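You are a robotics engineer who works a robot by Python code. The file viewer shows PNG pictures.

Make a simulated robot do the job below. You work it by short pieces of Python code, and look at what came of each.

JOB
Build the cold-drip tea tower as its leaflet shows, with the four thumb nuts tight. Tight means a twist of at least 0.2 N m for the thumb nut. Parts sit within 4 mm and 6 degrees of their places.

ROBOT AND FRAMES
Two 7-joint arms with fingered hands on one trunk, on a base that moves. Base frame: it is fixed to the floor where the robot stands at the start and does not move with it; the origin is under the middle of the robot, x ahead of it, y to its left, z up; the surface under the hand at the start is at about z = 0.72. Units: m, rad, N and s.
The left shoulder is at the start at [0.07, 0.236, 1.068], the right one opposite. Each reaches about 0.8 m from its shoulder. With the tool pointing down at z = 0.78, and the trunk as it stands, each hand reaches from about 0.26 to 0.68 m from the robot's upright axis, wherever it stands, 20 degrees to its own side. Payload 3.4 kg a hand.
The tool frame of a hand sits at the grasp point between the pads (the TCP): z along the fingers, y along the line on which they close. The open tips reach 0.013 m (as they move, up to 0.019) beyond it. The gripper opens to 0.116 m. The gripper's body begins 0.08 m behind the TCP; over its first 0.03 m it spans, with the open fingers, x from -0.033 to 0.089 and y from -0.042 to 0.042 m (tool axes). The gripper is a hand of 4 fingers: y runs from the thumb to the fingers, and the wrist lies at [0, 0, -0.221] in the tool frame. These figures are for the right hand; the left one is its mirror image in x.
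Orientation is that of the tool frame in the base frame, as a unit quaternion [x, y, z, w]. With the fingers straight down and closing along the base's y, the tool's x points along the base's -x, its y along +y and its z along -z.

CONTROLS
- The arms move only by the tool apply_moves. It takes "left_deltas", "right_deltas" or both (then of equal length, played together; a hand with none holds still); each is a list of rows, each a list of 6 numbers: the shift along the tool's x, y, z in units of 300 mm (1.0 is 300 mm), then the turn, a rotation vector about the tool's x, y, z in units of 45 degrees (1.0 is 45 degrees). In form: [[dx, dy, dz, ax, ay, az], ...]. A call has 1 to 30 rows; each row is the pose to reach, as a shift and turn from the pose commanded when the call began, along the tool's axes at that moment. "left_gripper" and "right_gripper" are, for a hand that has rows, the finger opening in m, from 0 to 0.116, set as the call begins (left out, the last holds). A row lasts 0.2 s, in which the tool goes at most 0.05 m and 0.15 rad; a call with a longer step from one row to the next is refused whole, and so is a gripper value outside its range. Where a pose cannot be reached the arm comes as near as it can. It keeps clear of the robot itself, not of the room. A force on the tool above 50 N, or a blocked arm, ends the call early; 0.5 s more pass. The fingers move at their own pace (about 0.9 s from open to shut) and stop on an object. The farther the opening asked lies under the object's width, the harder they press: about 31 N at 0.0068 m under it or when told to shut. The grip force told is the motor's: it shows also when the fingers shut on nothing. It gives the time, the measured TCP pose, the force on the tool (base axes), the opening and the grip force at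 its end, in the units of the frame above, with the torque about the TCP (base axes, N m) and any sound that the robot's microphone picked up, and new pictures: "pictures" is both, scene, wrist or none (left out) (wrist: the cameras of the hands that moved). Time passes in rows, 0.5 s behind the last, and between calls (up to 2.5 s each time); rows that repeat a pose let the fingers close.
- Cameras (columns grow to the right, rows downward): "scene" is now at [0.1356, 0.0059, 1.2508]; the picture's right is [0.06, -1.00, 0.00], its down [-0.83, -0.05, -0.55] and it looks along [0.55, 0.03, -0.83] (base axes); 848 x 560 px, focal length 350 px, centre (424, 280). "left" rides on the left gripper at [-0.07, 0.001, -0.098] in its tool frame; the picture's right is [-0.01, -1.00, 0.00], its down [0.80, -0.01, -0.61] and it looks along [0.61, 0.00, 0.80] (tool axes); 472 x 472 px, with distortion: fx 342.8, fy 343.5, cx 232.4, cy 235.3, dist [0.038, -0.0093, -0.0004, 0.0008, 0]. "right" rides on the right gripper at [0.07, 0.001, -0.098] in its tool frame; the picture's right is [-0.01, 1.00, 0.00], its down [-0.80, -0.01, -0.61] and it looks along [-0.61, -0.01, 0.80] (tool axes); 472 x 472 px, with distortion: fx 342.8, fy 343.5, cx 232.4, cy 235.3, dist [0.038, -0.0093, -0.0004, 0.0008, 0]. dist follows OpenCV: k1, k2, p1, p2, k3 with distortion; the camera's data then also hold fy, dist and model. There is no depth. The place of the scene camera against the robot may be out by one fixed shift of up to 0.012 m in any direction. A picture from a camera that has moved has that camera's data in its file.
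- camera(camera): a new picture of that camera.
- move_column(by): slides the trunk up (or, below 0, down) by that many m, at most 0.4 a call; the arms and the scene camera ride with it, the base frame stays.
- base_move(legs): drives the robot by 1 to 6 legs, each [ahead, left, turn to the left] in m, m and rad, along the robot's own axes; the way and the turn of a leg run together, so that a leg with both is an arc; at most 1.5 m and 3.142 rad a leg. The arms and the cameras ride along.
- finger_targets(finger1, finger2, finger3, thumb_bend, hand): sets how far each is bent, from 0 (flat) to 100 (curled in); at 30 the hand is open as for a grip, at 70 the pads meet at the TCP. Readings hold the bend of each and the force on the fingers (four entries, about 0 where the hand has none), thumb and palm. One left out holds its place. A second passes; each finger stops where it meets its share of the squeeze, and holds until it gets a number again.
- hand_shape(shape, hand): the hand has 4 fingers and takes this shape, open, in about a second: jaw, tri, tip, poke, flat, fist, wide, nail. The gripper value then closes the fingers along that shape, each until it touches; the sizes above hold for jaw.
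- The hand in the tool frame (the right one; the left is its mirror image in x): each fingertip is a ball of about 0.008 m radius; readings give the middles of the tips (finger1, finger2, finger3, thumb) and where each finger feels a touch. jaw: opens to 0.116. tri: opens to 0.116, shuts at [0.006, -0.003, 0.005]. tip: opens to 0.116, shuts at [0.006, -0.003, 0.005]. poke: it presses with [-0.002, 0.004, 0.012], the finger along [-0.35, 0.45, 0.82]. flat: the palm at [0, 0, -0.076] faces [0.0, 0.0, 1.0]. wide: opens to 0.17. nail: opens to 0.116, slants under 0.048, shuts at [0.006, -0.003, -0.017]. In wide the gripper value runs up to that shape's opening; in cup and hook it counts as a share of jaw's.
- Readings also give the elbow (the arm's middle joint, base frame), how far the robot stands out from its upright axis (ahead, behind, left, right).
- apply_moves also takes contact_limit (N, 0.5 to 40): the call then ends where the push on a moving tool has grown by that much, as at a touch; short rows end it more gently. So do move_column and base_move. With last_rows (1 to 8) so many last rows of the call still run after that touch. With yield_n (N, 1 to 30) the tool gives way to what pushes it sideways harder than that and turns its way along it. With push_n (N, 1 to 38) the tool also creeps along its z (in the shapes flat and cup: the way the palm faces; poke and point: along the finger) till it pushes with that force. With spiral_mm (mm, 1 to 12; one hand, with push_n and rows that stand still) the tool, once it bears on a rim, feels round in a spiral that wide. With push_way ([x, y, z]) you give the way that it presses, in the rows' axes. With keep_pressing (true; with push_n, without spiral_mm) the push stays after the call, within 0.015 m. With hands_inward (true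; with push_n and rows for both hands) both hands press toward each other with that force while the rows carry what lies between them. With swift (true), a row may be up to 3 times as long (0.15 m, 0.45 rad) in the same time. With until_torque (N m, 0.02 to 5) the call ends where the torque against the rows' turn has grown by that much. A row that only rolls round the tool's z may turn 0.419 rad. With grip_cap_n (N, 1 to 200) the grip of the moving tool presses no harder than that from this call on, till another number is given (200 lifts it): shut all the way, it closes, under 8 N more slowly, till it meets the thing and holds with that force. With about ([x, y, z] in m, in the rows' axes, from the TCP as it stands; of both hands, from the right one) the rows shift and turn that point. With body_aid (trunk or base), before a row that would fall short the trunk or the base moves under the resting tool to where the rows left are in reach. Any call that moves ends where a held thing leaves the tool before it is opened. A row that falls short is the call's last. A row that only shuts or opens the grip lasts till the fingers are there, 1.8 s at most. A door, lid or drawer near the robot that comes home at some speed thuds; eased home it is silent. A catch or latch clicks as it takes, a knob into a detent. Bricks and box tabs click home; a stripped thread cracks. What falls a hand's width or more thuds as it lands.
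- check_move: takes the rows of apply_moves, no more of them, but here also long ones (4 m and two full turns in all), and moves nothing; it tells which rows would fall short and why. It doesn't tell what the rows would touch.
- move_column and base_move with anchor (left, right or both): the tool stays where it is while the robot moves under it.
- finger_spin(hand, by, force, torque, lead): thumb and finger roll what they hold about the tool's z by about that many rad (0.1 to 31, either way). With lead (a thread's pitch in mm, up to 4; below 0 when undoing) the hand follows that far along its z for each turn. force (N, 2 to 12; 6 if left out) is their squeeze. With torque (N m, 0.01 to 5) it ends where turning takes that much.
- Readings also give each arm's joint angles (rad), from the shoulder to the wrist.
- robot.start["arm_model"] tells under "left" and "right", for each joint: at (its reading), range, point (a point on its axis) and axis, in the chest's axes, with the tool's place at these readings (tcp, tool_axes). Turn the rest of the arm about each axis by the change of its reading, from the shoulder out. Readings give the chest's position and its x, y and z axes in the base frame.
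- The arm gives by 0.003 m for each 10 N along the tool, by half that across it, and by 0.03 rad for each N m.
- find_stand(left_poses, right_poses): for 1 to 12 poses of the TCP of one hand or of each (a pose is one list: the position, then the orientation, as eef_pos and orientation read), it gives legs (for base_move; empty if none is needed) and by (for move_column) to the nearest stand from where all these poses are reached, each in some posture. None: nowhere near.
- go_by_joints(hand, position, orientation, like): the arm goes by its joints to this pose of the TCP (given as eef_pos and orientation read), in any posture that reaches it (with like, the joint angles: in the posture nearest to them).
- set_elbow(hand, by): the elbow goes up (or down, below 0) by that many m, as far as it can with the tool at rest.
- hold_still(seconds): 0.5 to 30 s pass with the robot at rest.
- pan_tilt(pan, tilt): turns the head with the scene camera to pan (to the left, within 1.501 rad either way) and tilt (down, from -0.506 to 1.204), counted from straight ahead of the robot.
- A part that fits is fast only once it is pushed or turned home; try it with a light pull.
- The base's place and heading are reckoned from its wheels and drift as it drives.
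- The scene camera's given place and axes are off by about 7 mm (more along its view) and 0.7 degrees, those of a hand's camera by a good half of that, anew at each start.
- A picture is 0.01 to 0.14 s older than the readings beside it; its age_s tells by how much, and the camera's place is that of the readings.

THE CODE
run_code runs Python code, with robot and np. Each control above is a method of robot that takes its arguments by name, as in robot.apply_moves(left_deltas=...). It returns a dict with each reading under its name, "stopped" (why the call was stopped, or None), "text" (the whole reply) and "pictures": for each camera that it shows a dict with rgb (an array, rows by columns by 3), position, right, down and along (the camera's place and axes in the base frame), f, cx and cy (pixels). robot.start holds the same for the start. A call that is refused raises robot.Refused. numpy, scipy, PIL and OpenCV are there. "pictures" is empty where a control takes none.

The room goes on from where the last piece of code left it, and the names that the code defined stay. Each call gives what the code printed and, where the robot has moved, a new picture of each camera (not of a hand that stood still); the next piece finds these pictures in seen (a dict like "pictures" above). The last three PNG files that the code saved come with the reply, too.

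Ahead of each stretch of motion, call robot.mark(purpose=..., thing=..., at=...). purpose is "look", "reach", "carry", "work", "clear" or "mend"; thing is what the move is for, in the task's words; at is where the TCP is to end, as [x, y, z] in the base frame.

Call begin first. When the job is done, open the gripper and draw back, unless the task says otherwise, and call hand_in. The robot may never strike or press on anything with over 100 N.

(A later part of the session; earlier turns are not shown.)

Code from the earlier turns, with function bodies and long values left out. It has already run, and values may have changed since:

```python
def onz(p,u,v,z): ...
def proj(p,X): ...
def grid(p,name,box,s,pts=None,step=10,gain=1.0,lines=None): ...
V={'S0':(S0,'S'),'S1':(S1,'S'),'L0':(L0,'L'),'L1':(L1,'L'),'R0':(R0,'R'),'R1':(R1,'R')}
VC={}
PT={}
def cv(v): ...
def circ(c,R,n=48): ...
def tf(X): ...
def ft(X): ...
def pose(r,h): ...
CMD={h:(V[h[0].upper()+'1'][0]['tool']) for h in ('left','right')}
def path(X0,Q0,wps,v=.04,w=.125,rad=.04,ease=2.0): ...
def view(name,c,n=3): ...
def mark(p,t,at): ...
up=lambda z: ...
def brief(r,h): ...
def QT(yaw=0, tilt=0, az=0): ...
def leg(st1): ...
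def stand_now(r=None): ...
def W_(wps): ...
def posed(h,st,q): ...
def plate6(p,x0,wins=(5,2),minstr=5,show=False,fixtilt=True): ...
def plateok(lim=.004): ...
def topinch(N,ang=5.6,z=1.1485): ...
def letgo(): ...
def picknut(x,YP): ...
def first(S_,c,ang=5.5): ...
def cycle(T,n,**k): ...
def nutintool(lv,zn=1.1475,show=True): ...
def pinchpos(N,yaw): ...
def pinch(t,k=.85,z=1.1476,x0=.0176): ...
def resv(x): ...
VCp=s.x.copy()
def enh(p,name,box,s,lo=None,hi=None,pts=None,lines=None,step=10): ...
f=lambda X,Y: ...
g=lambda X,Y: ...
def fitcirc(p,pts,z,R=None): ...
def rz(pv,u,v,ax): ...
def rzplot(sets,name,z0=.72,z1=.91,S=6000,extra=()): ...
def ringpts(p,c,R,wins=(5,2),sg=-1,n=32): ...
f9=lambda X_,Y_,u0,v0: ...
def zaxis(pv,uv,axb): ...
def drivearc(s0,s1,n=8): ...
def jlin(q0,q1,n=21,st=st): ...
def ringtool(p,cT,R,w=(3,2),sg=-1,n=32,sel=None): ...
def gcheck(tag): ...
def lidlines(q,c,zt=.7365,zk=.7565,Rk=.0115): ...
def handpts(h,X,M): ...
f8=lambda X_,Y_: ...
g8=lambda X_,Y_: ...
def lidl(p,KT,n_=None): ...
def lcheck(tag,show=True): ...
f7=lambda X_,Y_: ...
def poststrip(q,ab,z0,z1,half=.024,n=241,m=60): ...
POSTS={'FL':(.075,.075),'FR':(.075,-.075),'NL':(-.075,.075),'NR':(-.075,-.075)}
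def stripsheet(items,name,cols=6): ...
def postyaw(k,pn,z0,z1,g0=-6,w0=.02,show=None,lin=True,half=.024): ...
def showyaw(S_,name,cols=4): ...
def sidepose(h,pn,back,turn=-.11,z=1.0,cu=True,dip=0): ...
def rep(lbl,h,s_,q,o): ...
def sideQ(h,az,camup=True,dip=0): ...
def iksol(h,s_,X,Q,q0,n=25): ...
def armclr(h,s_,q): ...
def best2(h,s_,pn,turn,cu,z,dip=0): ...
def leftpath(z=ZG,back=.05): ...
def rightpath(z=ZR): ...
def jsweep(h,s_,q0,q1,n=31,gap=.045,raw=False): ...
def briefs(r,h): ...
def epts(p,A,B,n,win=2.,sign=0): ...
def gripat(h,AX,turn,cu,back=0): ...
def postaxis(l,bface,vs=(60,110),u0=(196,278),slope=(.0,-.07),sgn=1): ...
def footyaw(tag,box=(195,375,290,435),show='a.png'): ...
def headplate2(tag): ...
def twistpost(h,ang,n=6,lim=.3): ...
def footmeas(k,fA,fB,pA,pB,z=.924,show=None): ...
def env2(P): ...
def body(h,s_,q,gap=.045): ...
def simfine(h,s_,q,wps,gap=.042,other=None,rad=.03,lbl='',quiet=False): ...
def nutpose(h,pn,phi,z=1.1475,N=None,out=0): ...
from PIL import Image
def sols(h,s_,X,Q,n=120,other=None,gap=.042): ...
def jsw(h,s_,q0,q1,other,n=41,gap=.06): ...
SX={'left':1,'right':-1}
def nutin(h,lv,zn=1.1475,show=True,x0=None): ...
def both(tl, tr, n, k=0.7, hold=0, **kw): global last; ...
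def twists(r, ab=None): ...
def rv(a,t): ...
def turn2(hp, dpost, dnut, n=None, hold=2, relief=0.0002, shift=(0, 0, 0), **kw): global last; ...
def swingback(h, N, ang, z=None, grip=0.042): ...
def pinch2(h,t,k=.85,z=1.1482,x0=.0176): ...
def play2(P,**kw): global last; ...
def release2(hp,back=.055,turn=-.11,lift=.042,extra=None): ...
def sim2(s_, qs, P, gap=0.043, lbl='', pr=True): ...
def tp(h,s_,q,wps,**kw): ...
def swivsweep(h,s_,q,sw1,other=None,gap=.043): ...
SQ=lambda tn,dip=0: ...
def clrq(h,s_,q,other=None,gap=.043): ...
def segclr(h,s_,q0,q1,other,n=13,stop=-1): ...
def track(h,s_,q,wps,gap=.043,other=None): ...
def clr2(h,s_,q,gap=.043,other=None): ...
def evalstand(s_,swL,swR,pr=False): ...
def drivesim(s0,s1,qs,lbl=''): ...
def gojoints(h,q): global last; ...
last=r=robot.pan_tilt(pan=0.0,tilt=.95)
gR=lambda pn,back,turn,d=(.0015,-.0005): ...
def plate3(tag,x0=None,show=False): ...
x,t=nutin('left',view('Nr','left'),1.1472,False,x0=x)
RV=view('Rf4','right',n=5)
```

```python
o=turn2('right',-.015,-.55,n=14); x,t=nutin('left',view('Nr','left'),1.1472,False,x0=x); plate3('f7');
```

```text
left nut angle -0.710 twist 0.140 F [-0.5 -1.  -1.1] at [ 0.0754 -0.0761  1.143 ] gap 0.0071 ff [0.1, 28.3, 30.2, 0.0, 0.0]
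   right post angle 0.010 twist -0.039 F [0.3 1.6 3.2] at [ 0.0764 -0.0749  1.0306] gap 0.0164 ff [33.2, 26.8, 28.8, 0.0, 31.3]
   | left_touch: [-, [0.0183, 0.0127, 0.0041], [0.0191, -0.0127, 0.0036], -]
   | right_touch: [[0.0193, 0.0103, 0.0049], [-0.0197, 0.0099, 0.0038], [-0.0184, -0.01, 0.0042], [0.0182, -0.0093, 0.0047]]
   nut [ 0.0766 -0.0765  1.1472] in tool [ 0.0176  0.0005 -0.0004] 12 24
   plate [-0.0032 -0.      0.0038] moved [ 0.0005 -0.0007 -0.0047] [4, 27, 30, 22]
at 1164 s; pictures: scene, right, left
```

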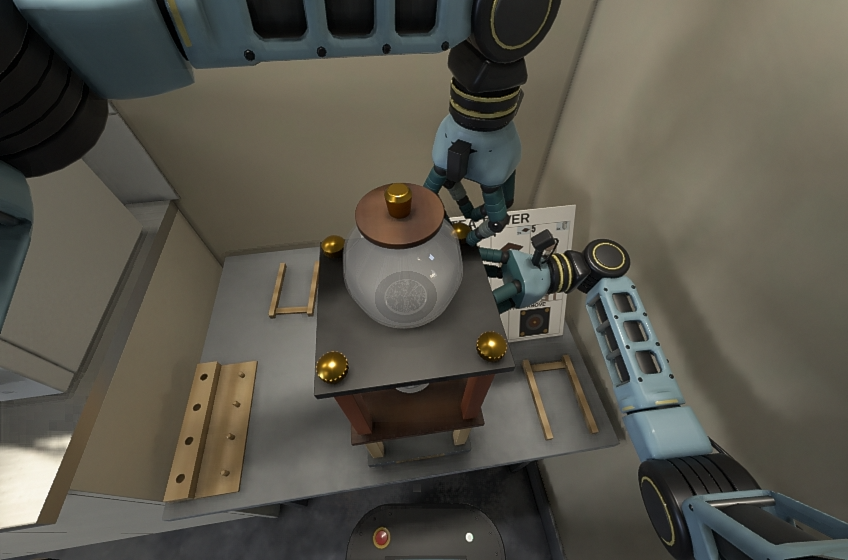

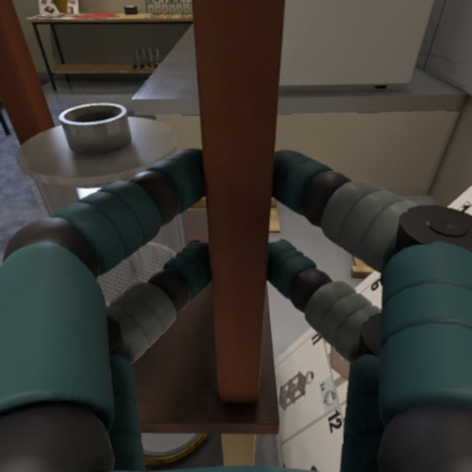

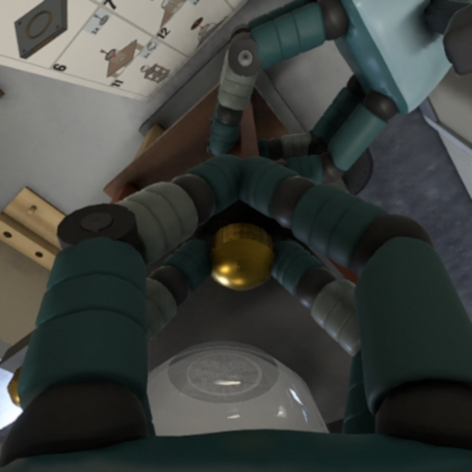

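```python
o=turn2('right',0,-.42,n=14,shift=(-.0005,0,0)); x,t=nutin('left',view('Nr','left'),1.1472,False,x0=x); print(last['left_ft_torque']); plate3('f8');
```

```text
left nut angle -1.129 twist 0.280 F [-0.7  1.5 -1.2] at [ 0.0765 -0.0774  1.1433] gap 0.0071 ff [0.0, 30.1, 30.3, 0.0, 0.1]
   right post angle 0.006 twist -0.087 F [ 0.6 -1.1  3. ] at [ 0.0765 -0.0752  1.0306] gap 0.0164 ff [34.0, 27.7, 29.7, 0.0, 32.0]
   | left_touch: [-, [0.0184, 0.0131, 0.0037], [0.0189, -0.0137, 0.0037], -]
   | right_touch: [[0.0191, 0.0092, 0.0039], [-0.0188, 0.0094, 0.0042], [-0.0187, -0.0098, 0.0035], [0.0178, -0.0104, 0.0039]]
   nut [ 0.0771 -0.0777  1.1472] in tool [ 0.0183  0.0005 -0.0001] 15 23
[0.01, -0.01, 0.28]
   plate [-0.0027 -0.0002 -0.0006] moved [ 0.001  -0.0008 -0.0091] [4, 27, 30, 25]
at 1173 s; pictures: scene, right, left
```

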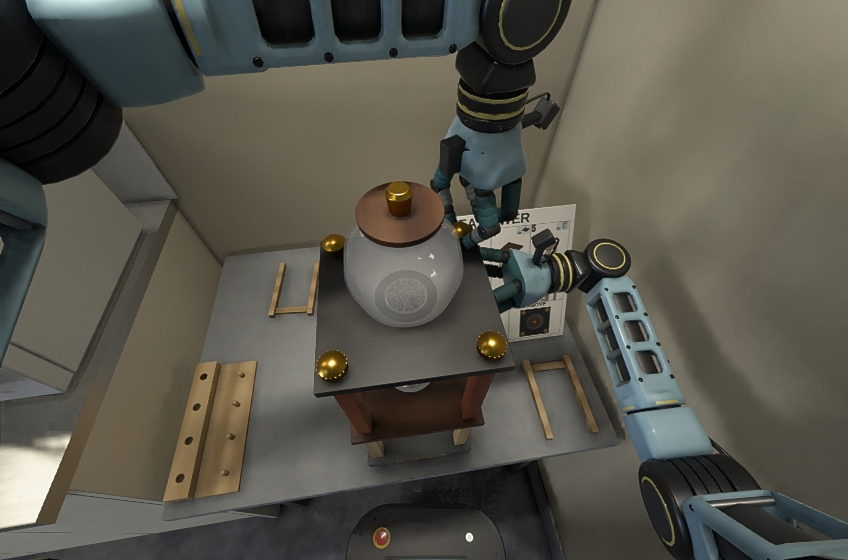

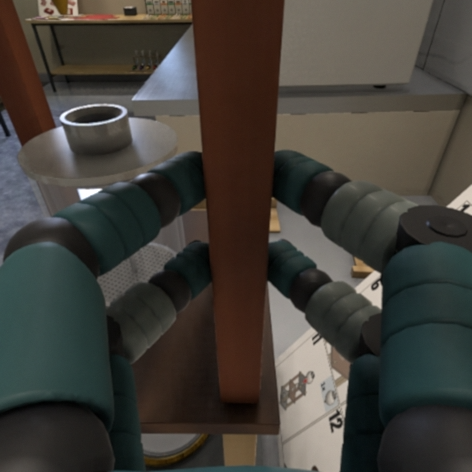

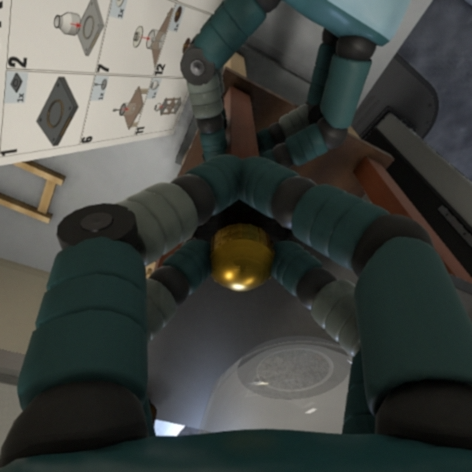

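```python
o=turn2('right',0,-.1,n=4); x,t=nutin('left',view('Nr','left'),1.1472,False,x0=x); print(last['left_ft_torque'])
```

```text
left nut angle -1.228 twist 0.258 F [ 1.1  1.4 -1.8] at [ 0.0755 -0.0763  1.1425] gap 0.0071 ff [0.0, 31.3, 29.6, 0.1, 0.0]
   right post angle 0.010 twist -0.095 F [-1.3 -1.3  3.5] at [ 0.0763 -0.0754  1.0306] gap 0.0164 ff [33.6, 27.6, 29.9, 0.0, 32.5]
   | left_touch: [-, [0.0179, 0.0128, 0.0041], [0.0192, -0.0134, 0.0039], -]
   | right_touch: [[0.0192, 0.0103, 0.0039], [-0.0194, 0.0103, 0.0039], [-0.0197, -0.0102, 0.0043], [0.0176, -0.01, 0.0042]]
   nut [ 0.0766 -0.0774  1.1472] in tool [ 0.0178  0.0006 -0.0005] 15 23
[-0.02, -0.02, 0.23]
at 1178 s; pictures: scene, left
```

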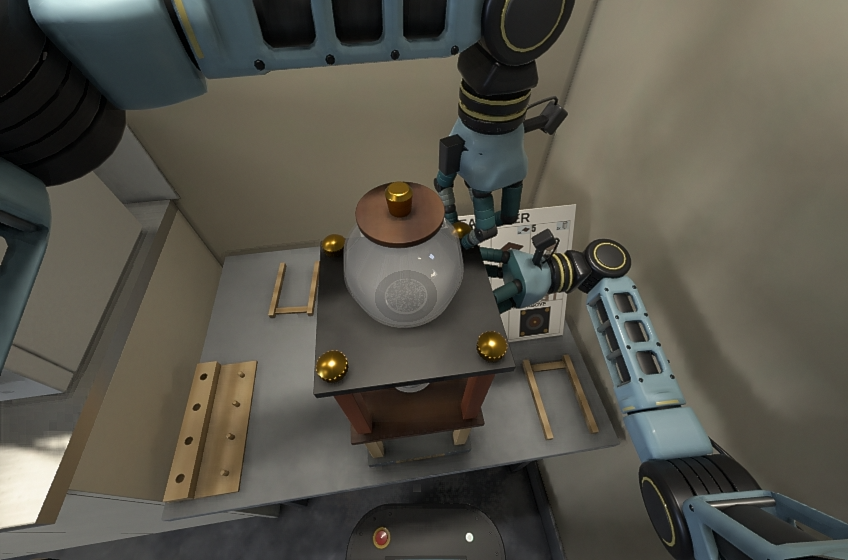

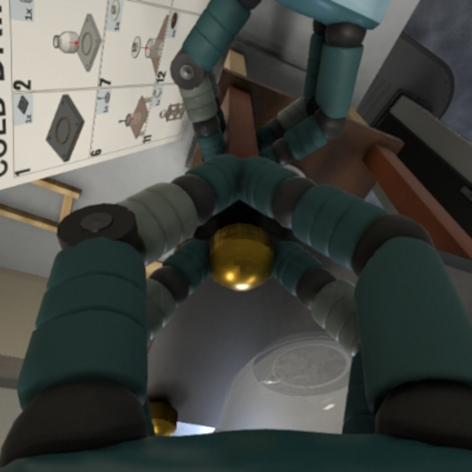

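```python
def avgtwist(h,n=5):
    global last
    T=[]
    for i in range(n):
        last=r=robot.hold_still(seconds=.5); X,Q=pose(r,h); F=np.array(r.get(h+'_mean force') or r[h+'_wrist_force'])
        T.append((np.array(r[h+'_ft_torque'])-np.cross(Q.apply([.0187*SX[h],0,.004]),F))[2])
    print(np.round(T,3),np.mean(T).round(3)); return np.mean(T)
avgtwist('left');
```

```text
[0.269 0.299 0.263 0.285 0.251] 0.273
at 1183 s; pictures: scene
```

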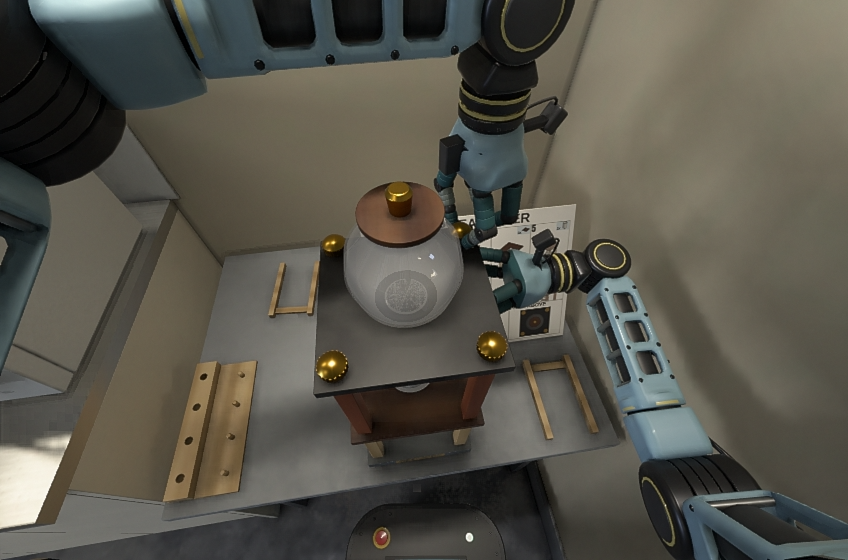

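```python
o=turn2('right',0,-.12,n=5); x,t=nutin('left',view('Nr','left'),1.1472,False,x0=x); avgtwist('left',2);
```

```text
left nut angle -1.350 twist 0.305 F [ 0.3  2.3 -1. ] at [ 0.0758 -0.0764  1.1419] gap 0.0071 ff [0.1, 31.1, 30.7, 0.1, 0.0]
   right post angle 0.004 twist -0.116 F [-1.6 -1.6  3.2] at [ 0.0755 -0.0758  1.0307] gap 0.0164 ff [33.2, 28.3, 29.7, 0.0, 32.0]
   | left_touch: [-, [0.0182, 0.0133, 0.004], [0.0195, -0.0129, 0.004], -]
   | right_touch: [[0.0194, 0.0103, 0.0039], [-0.0189, 0.0099, 0.0039], [-0.0191, -0.0105, 0.0046], [0.0177, -0.0103, 0.0039]]
   nut [ 0.0766 -0.0782  1.1472] in tool [ 0.0175  0.0004 -0.001 ] 16 24
[0.323 0.311] 0.317
at 1191 s; pictures: scene, right, left
```

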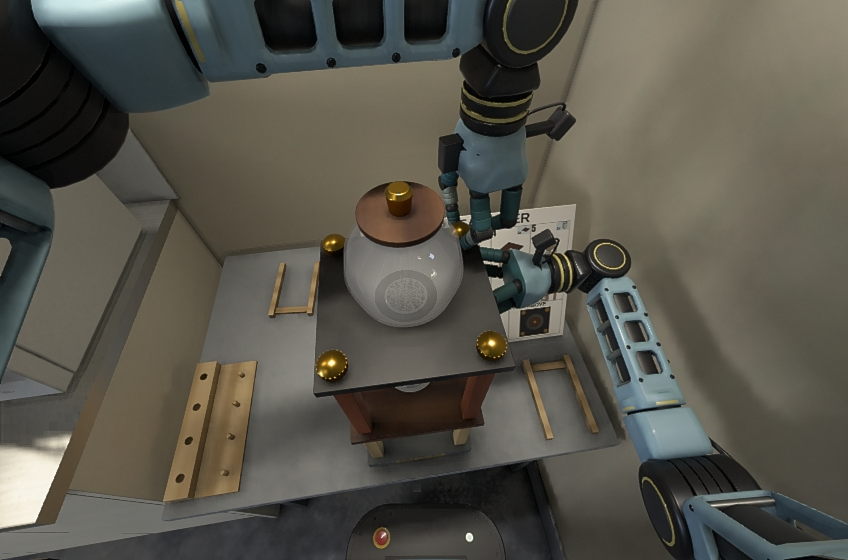

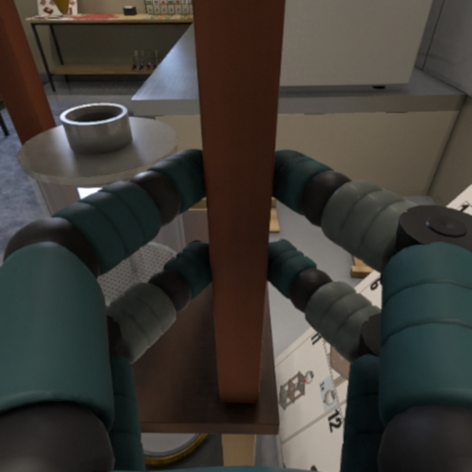

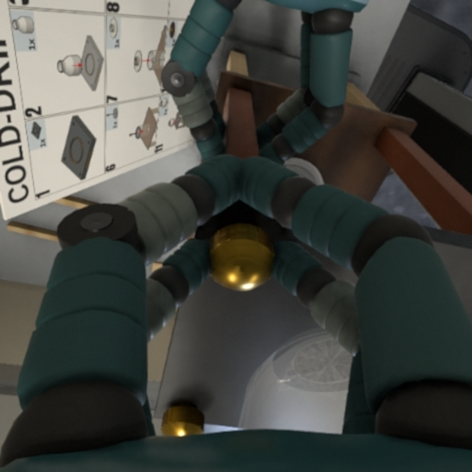

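```python
sE=stand_now(); qs={h:np.array(last[h+'_joint angles']) for h in('left','right')}; X,Q,_=posed('left',sE,qs['left'])
sim2(sE,qs,{'left':tp('left',sE,qs['left'],[(X+up(.042),Q)],v=.01)})
mark('clear','thumb nut (far right) and its upper post',CMD['left'][0]+up(.042))
r=release2('right',back=.028,turn=-.06); brief(r,'left'); briefs(r,'right')
lv=view('Lf7','left',n=5); RV=view('Rf7','right',n=5); plate3('f9')
for z0,z1 in((.94,.98),(.98,1.02),(1.02,1.06)): print('FR',np.round(postyaw('Lf7','FR',z0,z1,g0=-1,lin=False),1))
grid(RV,'a.png',(180,315,290,385),10,gain=2.6,step=5)
```

```text
left err 0.000 jl 0.400 plates 0.007 posts 0.015 globe 0.022 [ 2.04  0.04 -1.69  1.31  2.03 -1.61  1.61] E [-0.01  0.2   1.39] sw 0.38
    right jl 0.387 wallR 0.050 posts 0.008 cyl 0.042 [ 0.25  0.2  -0.12  1.5   1.8  -1.62  0.15] E [-0.23 -0.28  1.01] sw -1.32
      arms apart 0.048 rows 7
left t 1194.3 tab [ 0.08   -0.0974  1.1884] lean [0.007 0.003] yaw -1.360 F [-0.4, -0.3, -0.4] T [0.0, -0.02, -0.01] gap 0.0423 ff [0.1, 0.1, 0.0, 0.1, 0.1, 0.1]
   q [2.037, 0.038, -1.688, 1.306, 2.035, -1.604, 1.599] elbow(tab) [-0.004  0.198  1.386] chest [0.0325, 0.0764, 1.2675]
right t 1194.3 tab [ 0.0785 -0.1075  1.0298] turn -0.060 dip 0.003 roll -0.003 F [-0.7  1.9 -0.1] T [-0.02  0.01  0.02] gap 0.0427 ff [0.1, 0.1, 0.0, 0.1, 0.0, 0.1]
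   q [0.206, 0.234, -0.054, 1.531, 1.817, -1.607, 0.154] elbow [-0.239 -0.292  1.011] chest 1.2675 stopped None
   plate [-0.0033  0.0002  0.0033] moved [ 0.0004 -0.0004 -0.0052] [4, 26, 30, 25]
FR [-1.2 20.8  1. ]
FR [-1.2 20.6  0.9]
FR [-1.5 20.7  0.8]
at 1194 s; pictures: scene, right, left, a.png
```

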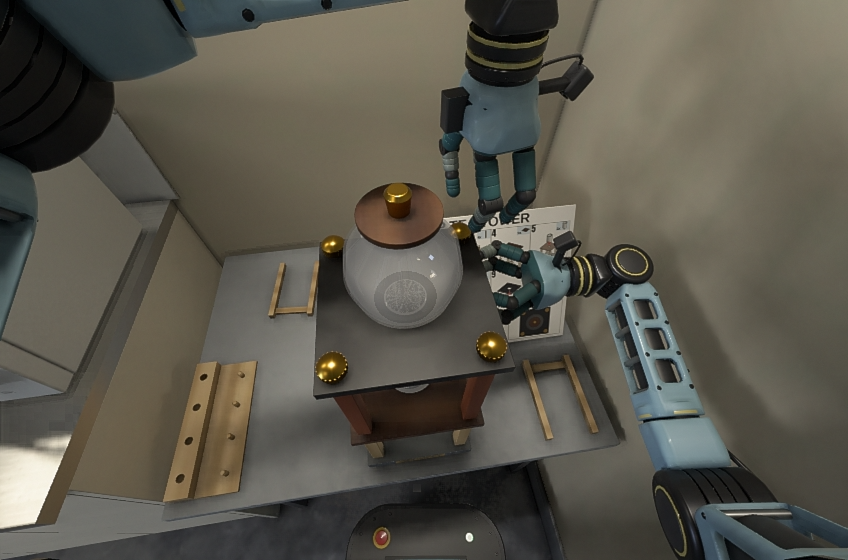

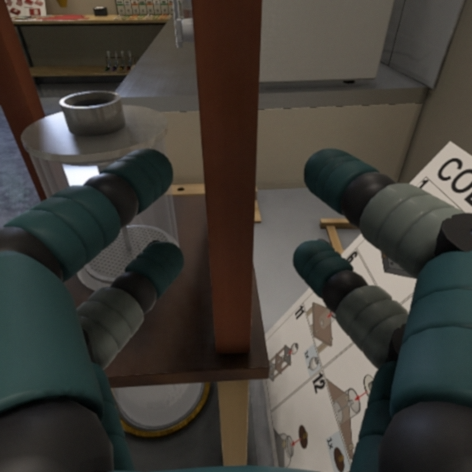

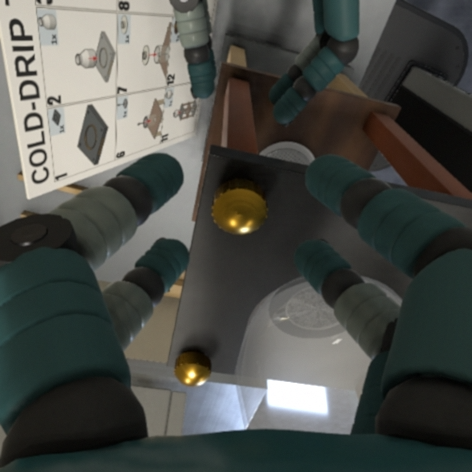

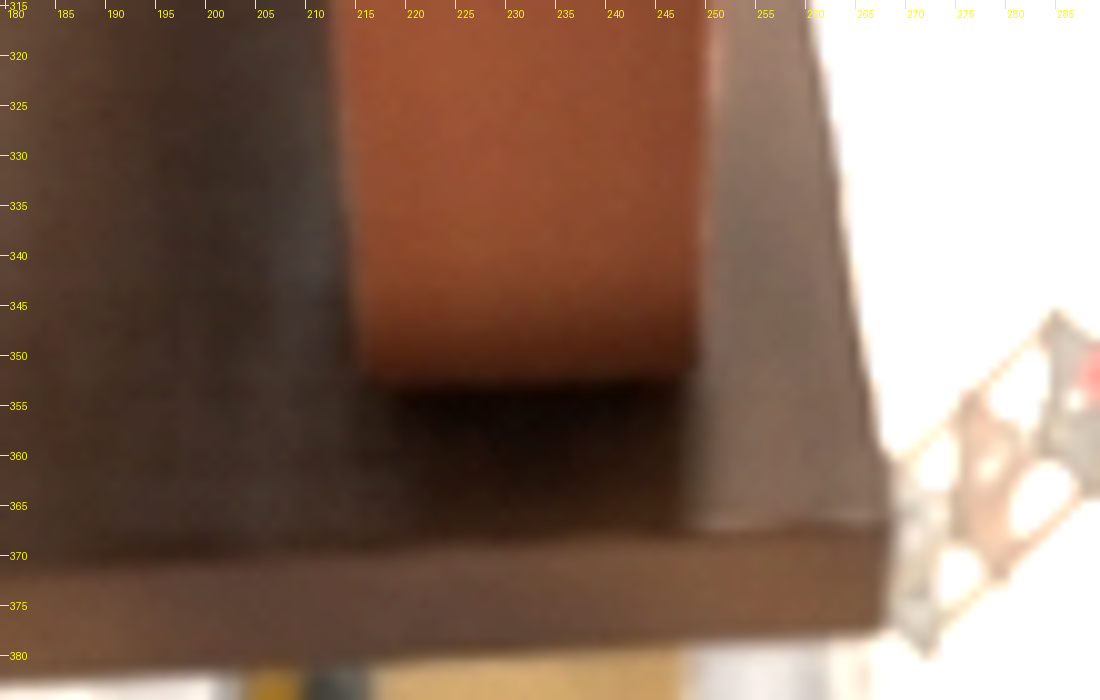

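```python
A=V['Se0'][0]['rgb']; B=V['Sf9'][0]['rgb']
Image.fromarray(np.hstack([A[165:480,295:535],B[165:480,295:535]])).resize((1440,945),Image.BICUBIC).save('a.png')
q=cv('Re7'); c=[.0008,-.0005]
grid(q,'b.png',(230,50,460,440),2.6,gain=1.5,step=20,lines=[proj(q,circ(ft([*c,z]),R)) for z,R in((.924,.032),(1.0,.001))])
print(sorted(PT)[:80])
```

```text
['bFL', 'bFR', 'bNL', 'bNR', 'cyl', 'fk', 'fs', 'glb', 'hub', 'l1', 'l2', 'l3', 'l4', 'lfTL', 'lfTR', 'lk', 'mFL', 'mFR', 'mNL', 'mNR', 'n1', 'n2', 'n4', 'pFR', 'pNL', 'pNR', 'rkFL', 'tC', 'tFL', 'tFR', 'tNL', 'tNR', 'u1', 'u2', 'u3', 'u4']
at 1194 s; pictures: a.png, b.png
```

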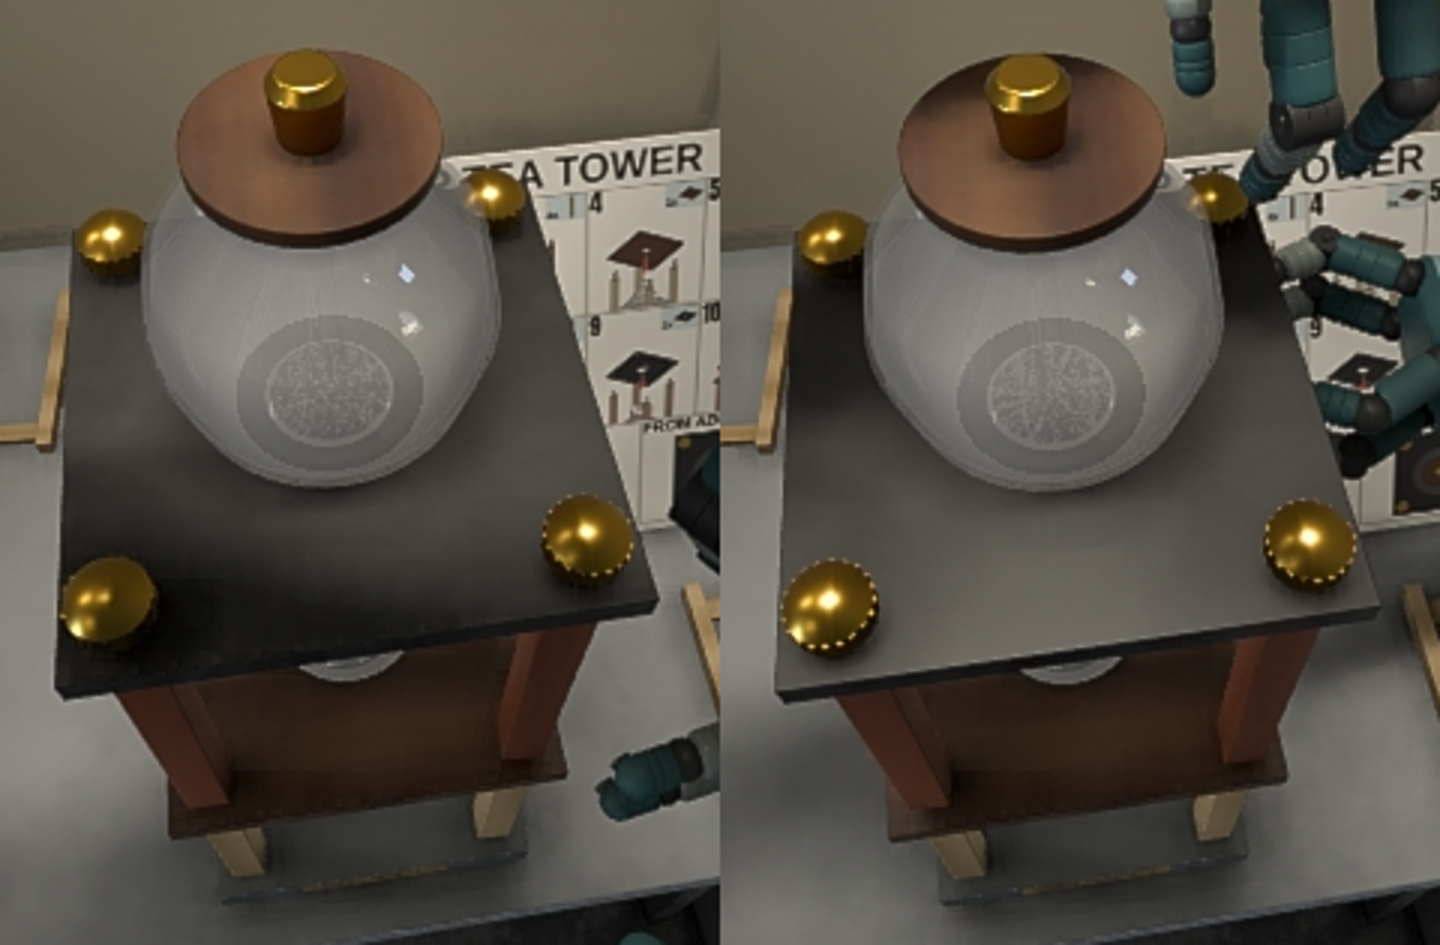

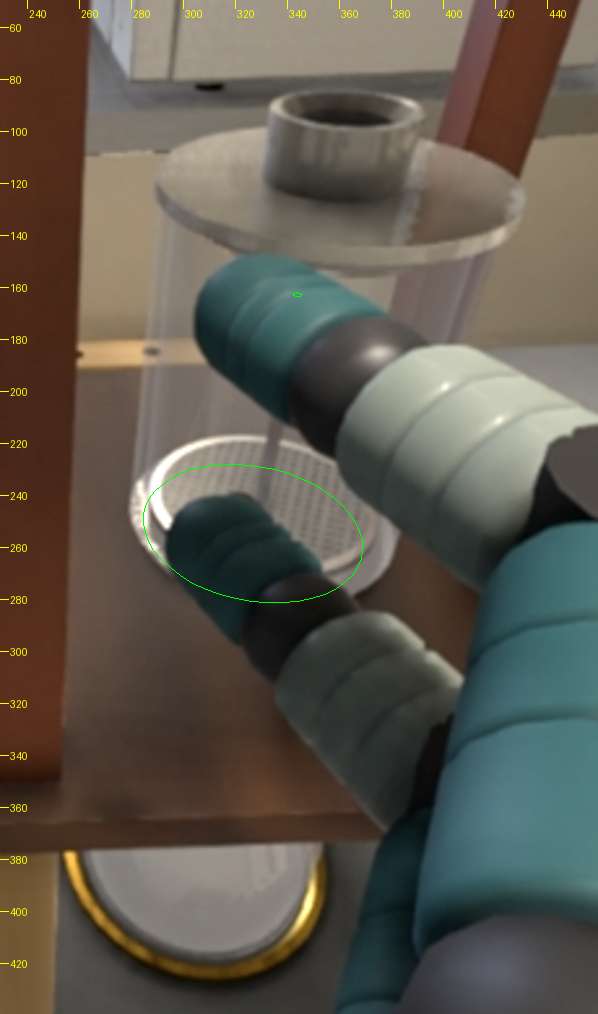

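```python
sE=stand_now(); qs={h:np.array(last[h+'_joint angles']) for h in('left','right')}
wR=[((-.003,-.111,1.03),SQ(-.08))]; wL=[((.06,-.135,1.215),QT(-1.45)),((-.01,-.16,1.225),QT(-1.8))]
wR2=[((-.135,-.113,1.03),SQ(-.17)),((-.165,-.10,1.03),SQ(-.25))]; wL2=[((-.11,-.14,1.225),QT(-2.3))]
q2=sim2(sE,qs,{'left':tp('left',sE,qs['left'],wL,v=.022),'right':tp('right',sE,qs['right'],wR,v=.016)})
q3=sim2(sE,q2,{'left':tp('left',sE,q2['left'],wL2,v=.022),'right':tp('right',sE,q2['right'],wR2,v=.02,rad=.015)})
mark('clear','tea tower',ft(wR2[-1][0]))
r=play2({'left':path(*CMD['left'],W_(wL),v=.024,rad=.03),'right':path(*CMD['right'],W_(wR),v=.016)}); brief(r,'left'); briefs(r,'right')
RV=view('Rg','right',n=5); lv=view('Lg','left',n=5)
ax_=proj(RV,np.array([ft([.0008,-.0005,z]) for z in np.linspace(.745,1.1,20)]))
grid(RV,'a.png',(90,0,390,472),2.2,gain=1.4,step=20,lines=[ax_])
```

```text
left err 0.000 jl 0.229 plates 0.050 posts 0.054 globe 0.032 [ 2.09 -0.17 -1.54  1.24  2.08 -1.67  1.36] E [-0.03  0.14  1.4 ] sw 0.38
    right err 0.000 jl 0.402 wallR 0.024 posts 0.013 cyl 0.055 [-0.11  0.27  0.04  1.86  1.85 -1.59  0.18] E [-0.33 -0.29  1.  ] sw -1.22
      arms apart 0.088 rows 8
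    left err 0.000 jl 0.236 [ 2.11 -0.13 -1.4   1.58  2.11 -1.65  1.19] E [-0.03  0.15  1.41] sw 0.36
    right err 0.000 jl 0.143 wallR 0.024 posts 0.010 chest 0.050 [-0.91  0.13  0.28  2.37  1.87 -1.56 -0.07] E [-0.51 -0.23  1.08] sw -0.92
      arms apart 0.077 rows 11
left t 1196.6 tab [-0.0087 -0.1583  1.2245] lean [-0.003  0.   ] yaw -1.798 F [0.6, 0.6, 0.8] T [0.0, -0.02, -0.02] gap 0.0426 ff [0.0, 0.0, 0.1, 0.0, 0.0, 0.1]
   q [2.096, -0.173, -1.534, 1.234, 2.082, -1.681, 1.36] elbow(tab) [-0.033  0.144  1.399] chest [0.0332, 0.075, 1.2657]
right t 1196.6 tab [-0.0041 -0.112   1.0317] turn -0.078 dip -0.002 roll 0.005 F [-0.2 -0.6  0.4] T [ 0.04 -0.02  0.02] gap 0.0427 ff [0.1, 0.0, 0.1, 0.0, 0.1, 0.1]
   q [-0.112, 0.276, 0.042, 1.869, 1.859, -1.59, 0.18] elbow [-0.325 -0.292  1.   ] chest 1.2657 stopped None
at 1197 s; pictures: scene, right, left, a.png
```

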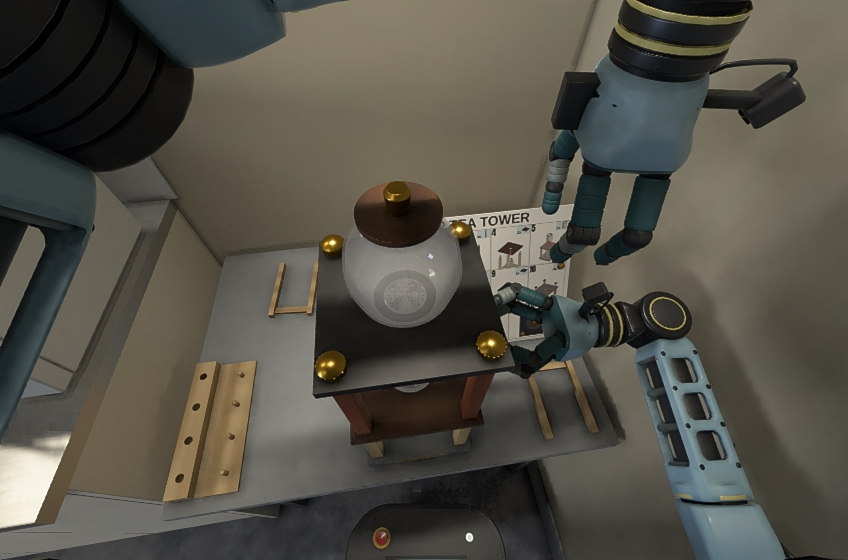

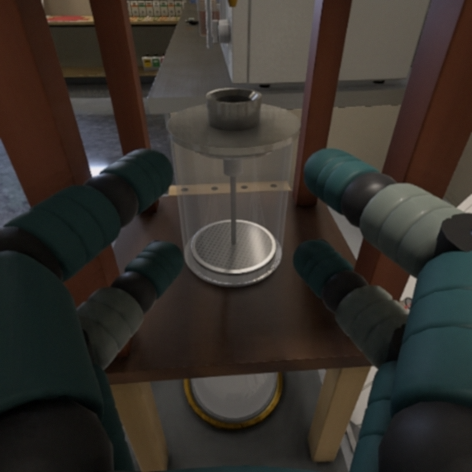

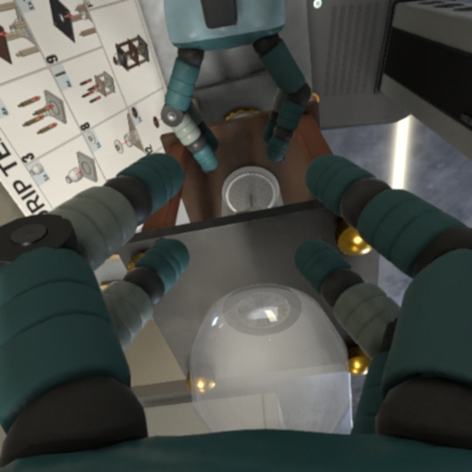

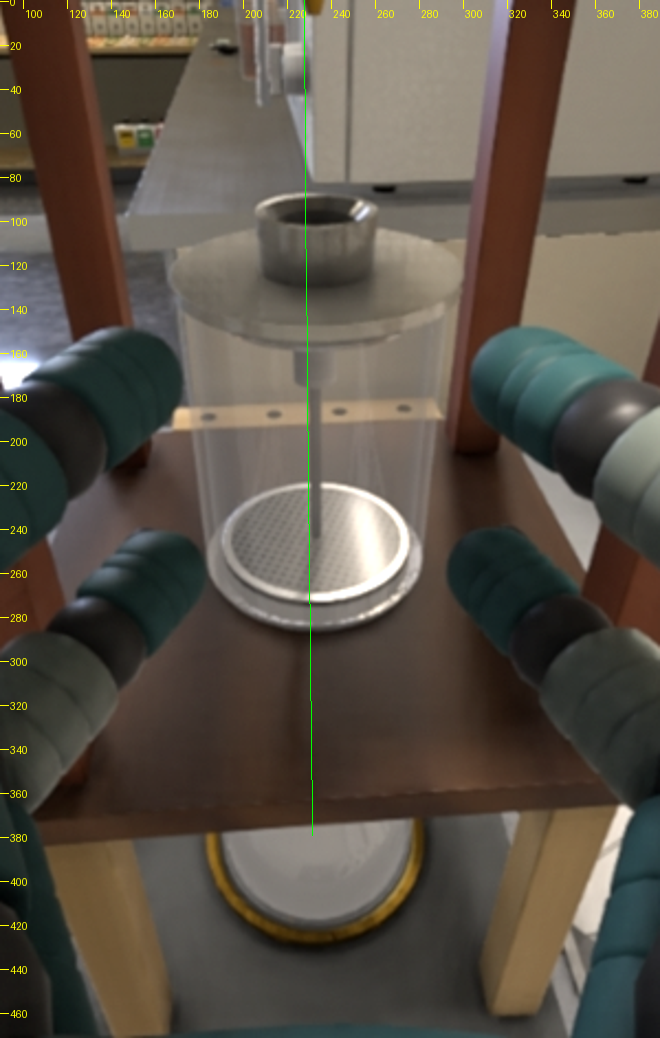

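```python
ln=[]
for pn in('NL','FL'):
    a,b=POSTS[pn]; ln.append(proj(RV,np.array([ft([a+.0008+sx*.01,b-.0005+sy*.01,.924]) for sx,sy in((-1,-1),(1,-1),(1,1),(-1,1),(-1,-1))])))
for a in(-.075,.075):
    ln.append(proj(RV,np.array([ft([a+.0008+sx*.01,-.0755+sy*.01,.745]) for sx,sy in((-1,-1),(1,-1),(1,1),(-1,1),(-1,-1))])))
ln.append(proj(RV,circ(ft([.0008,-.0005,.924]),.037)))
grid(RV,'a.png',(100,170,380,472),3.4,gain=2,step=10,lines=ln)
for nm,(u,v),z in(('hub',(233.3,95),1.04),('cyl foot',(232.6,254),.926),('carafe',(232.6,385),.745)): print(nm,tf(onz(RV,u,v,z)).round(4))
print('FL foot',tf(onz(RV,306,205,.924)).round(4))
```

```text
hub [0.005  0.0174 1.04  ]
cyl foot [ 0.0026 -0.0015  0.926 ]
carafe [ 0.0014 -0.0071  0.745 ]
FL foot [0.0788 0.0672 0.924 ]
at 1197 s; pictures: a.png
```

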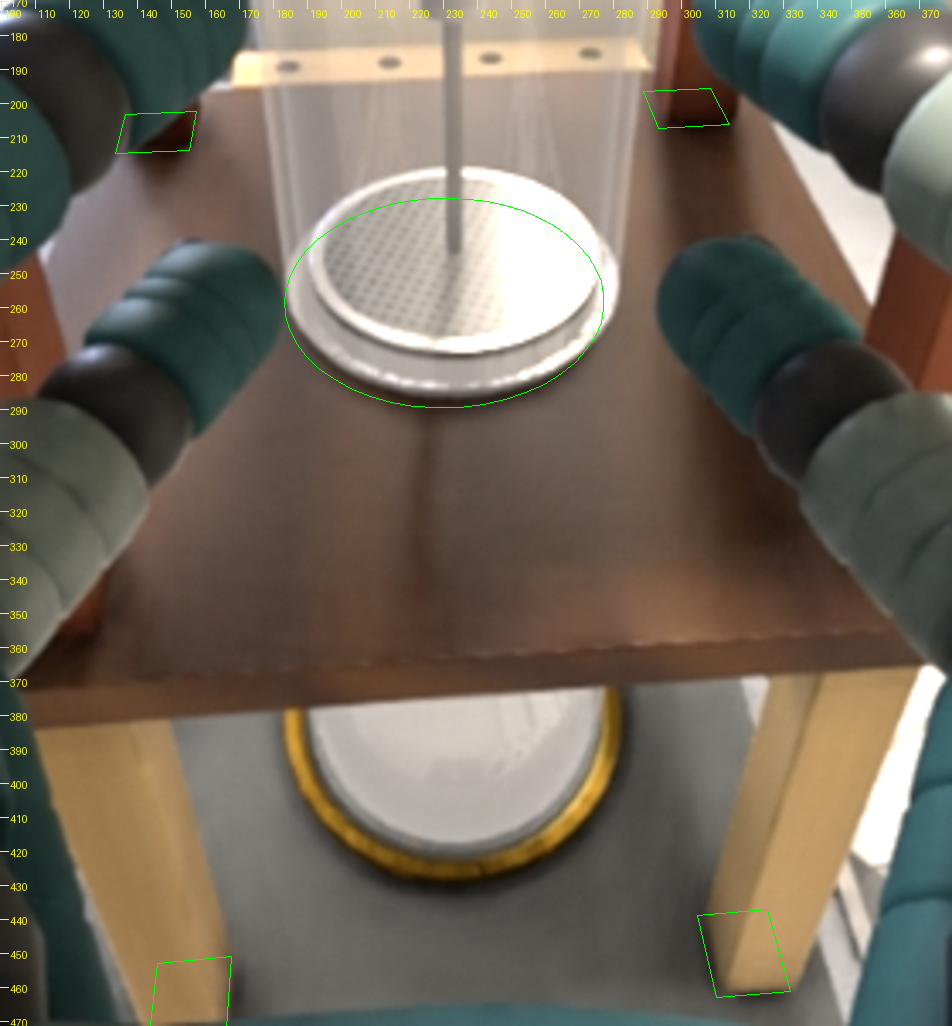

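```python
r=play2({'left':path(*CMD['left'],W_(wL2),v=.02,rad=.03),'right':path(*CMD['right'],W_(wR2),v=.022,rad=.015)}); brief(r,'left'); briefs(r,'right')
RV=view('Rh','right',n=5); lv=view('Lh','left',n=5)
qs={h:np.array(r[h+'_joint angles']) for h in('left','right')}; s0=stand_now(); s1=(s0[0]-.16,s0[1]+.025,s0[2],s0[3]); drivesim(s0,s1,qs,'out'); print(leg(s1))
for pn in('NR','FR'): print(pn,[np.round(postyaw('Lh',pn,z0,z1,g0=0,lin=False),1) for z0,z1 in(((.94,.98),(.98,1.03)) if pn=='NR' else ((.935,.96),))])
print('NL',np.round(postyaw('Rh','NL',.95,1.0,g0=-2,lin=False),1),'NR',np.round(postyaw('Rh','NR',1.05,1.08,g0=0,lin=False),1))
plate6(lv,[0.001,0,1.131,0.003],wins=(5,3,1.5));
```

```text
left t 1199.0 tab [-0.1123 -0.14    1.2248] lean [ 0.003 -0.001] yaw -2.302 F [0.1, -0.1, -0.5] T [-0.02, 0.0, -0.02] gap 0.0426 ff [0.0, 0.0, 0.0, 0.0, 0.0, 0.0]
   q [2.121, -0.136, -1.403, 1.576, 2.112, -1.641, 1.19] elbow(tab) [-0.036  0.154  1.411] chest [0.0327, 0.0758, 1.2672]
right t 1199.0 tab [-0.1637 -0.1007  1.0291] turn -0.258 dip 0.005 roll 0.002 F [ 0.1 -0.4  0. ] T [ 0.01 -0.04  0.  ] gap 0.0427 ff [0.0, 0.0, 0.0, 0.0, 0.1, 0.0]
   q [-0.897, 0.129, 0.283, 2.372, 1.866, -1.557, -0.065] elbow [-0.511 -0.232  1.076] chest 1.2672 stopped None
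   out left  [-0.269 -0.116  1.226]
   out right wallR 0.039 plates 0.073 posts 0.042 [-0.322 -0.077  1.03 ]
     body {'legs': np.float64(0.112), 'basewall': np.float64(0.154), 'column': np.float64(0.301), 'chest_tower': np.float64(0.115), 'chest_counter': np.float64(0.376)}
[-0.16192569389316583, 0.002251589930859742, 0.0]
NR [array([ 0.9, 20. ,  1.2]), array([-0.5, 19.8,  1. ])]
FR [array([-2.6, 19.2,  1.3])]
NL [-3.6 19.9  0.9] NR [-4.4 20.4  0.5]
plate6 [ 0.0013 -0.0011  1.1305  0.0031] [7, 16, 6, 8] 0
at 1199 s; pictures: scene, right, left
```

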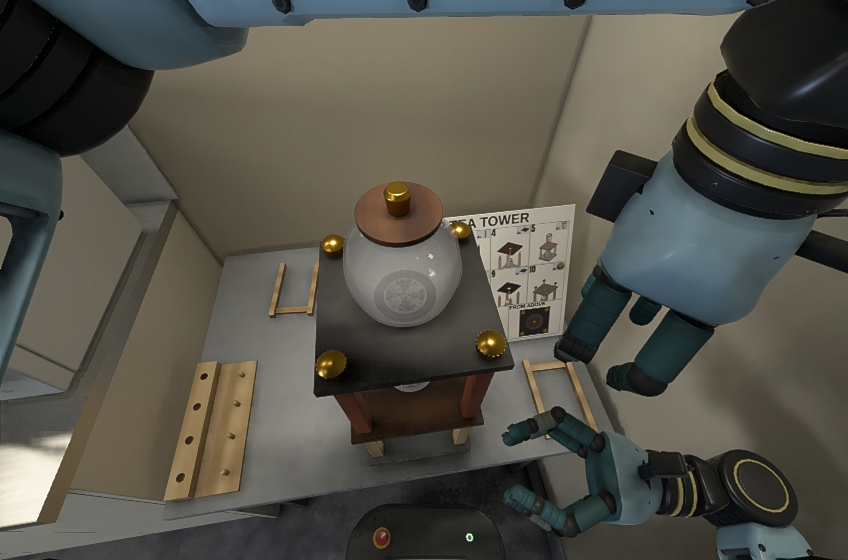

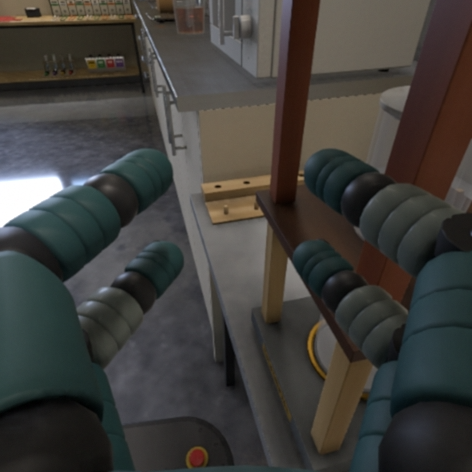

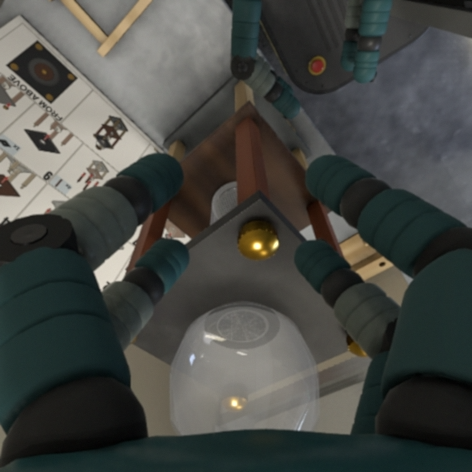

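```python
mark('clear','tea tower',ft([-.322,-.077,1.03]))
last=r=robot.base_move(legs=[[-.16,0,0]]); print(r['stopped'],np.round(stand_now(),3)); brief(r,'left'); briefs(r,'right')
view('Sz','scene',n=5); VC['Sz']=VCp
grid(V['Sz'][0],'a.png',(290,40,560,400),2.8,step=20,gain=1.3)
```

```text
None [-0.511  0.047 -0.146  1.266]
left t 1200.9 tab [-0.2735 -0.1182  1.227 ] lean [ 0.006 -0.003] yaw -2.305 F [0.0, -0.4, 0.7] T [-0.05, -0.04, -0.02] gap 0.0426 ff [0.0, 0.0, 0.0, 0.0, 0.1, 0.0]
   q [2.122, -0.134, -1.403, 1.578, 2.112, -1.641, 1.19] elbow(tab) [-0.19   0.174  1.413] chest [-0.1234, 0.1216, 1.2663]
right t 1200.9 tab [-0.3255 -0.0785  1.0306] turn -0.260 dip 0.003 roll 0.002 F [ 0.3 -0.3 -0.1] T [ 0.04  0.01 -0.01] gap 0.0427 ff [0.0, 0.0, 0.0, 0.0, 0.0, 0.1]
   q [-0.895, 0.129, 0.283, 2.37, 1.866, -1.559, -0.065] elbow [-0.673 -0.209  1.076] chest 1.2663 stopped None
at 1201 s; pictures: scene, right, left, a.png
```

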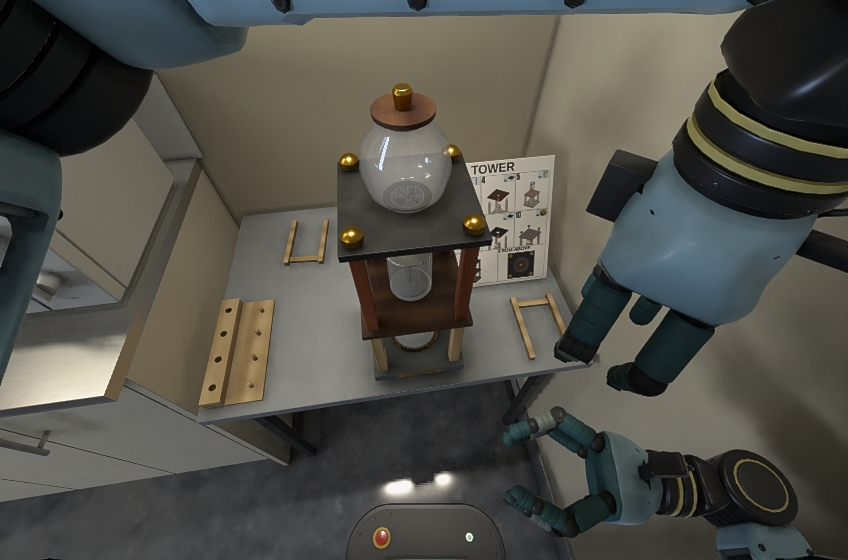

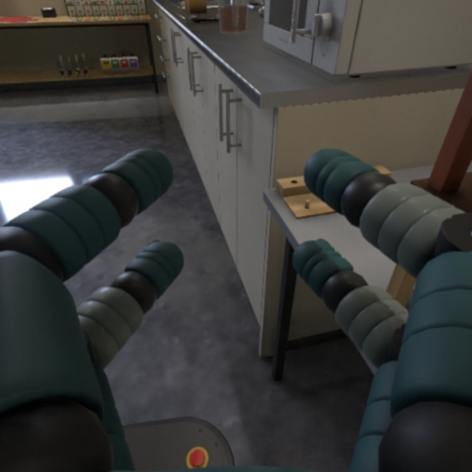

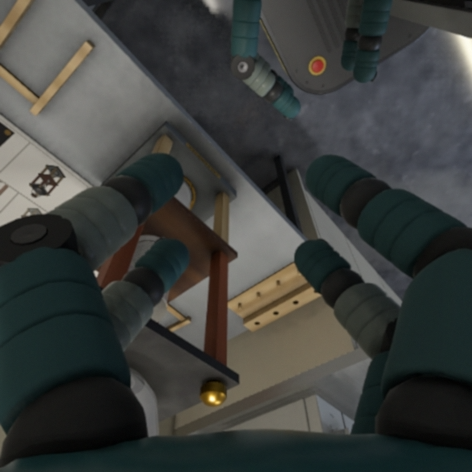

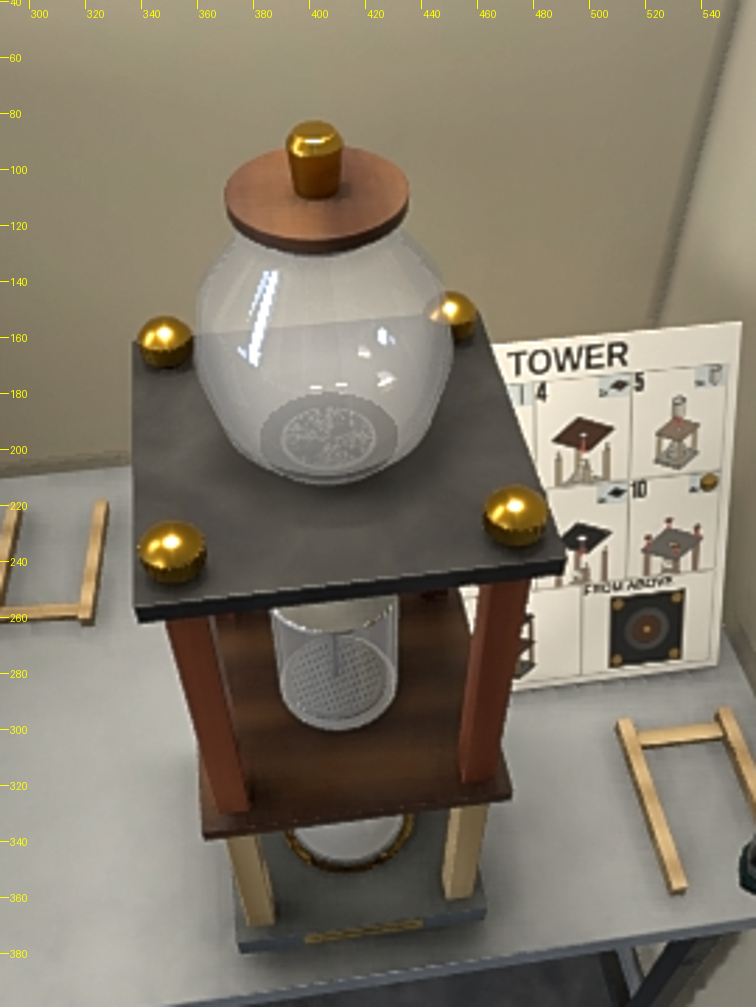

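Request:
hand_in()

```text
Handed in.
```

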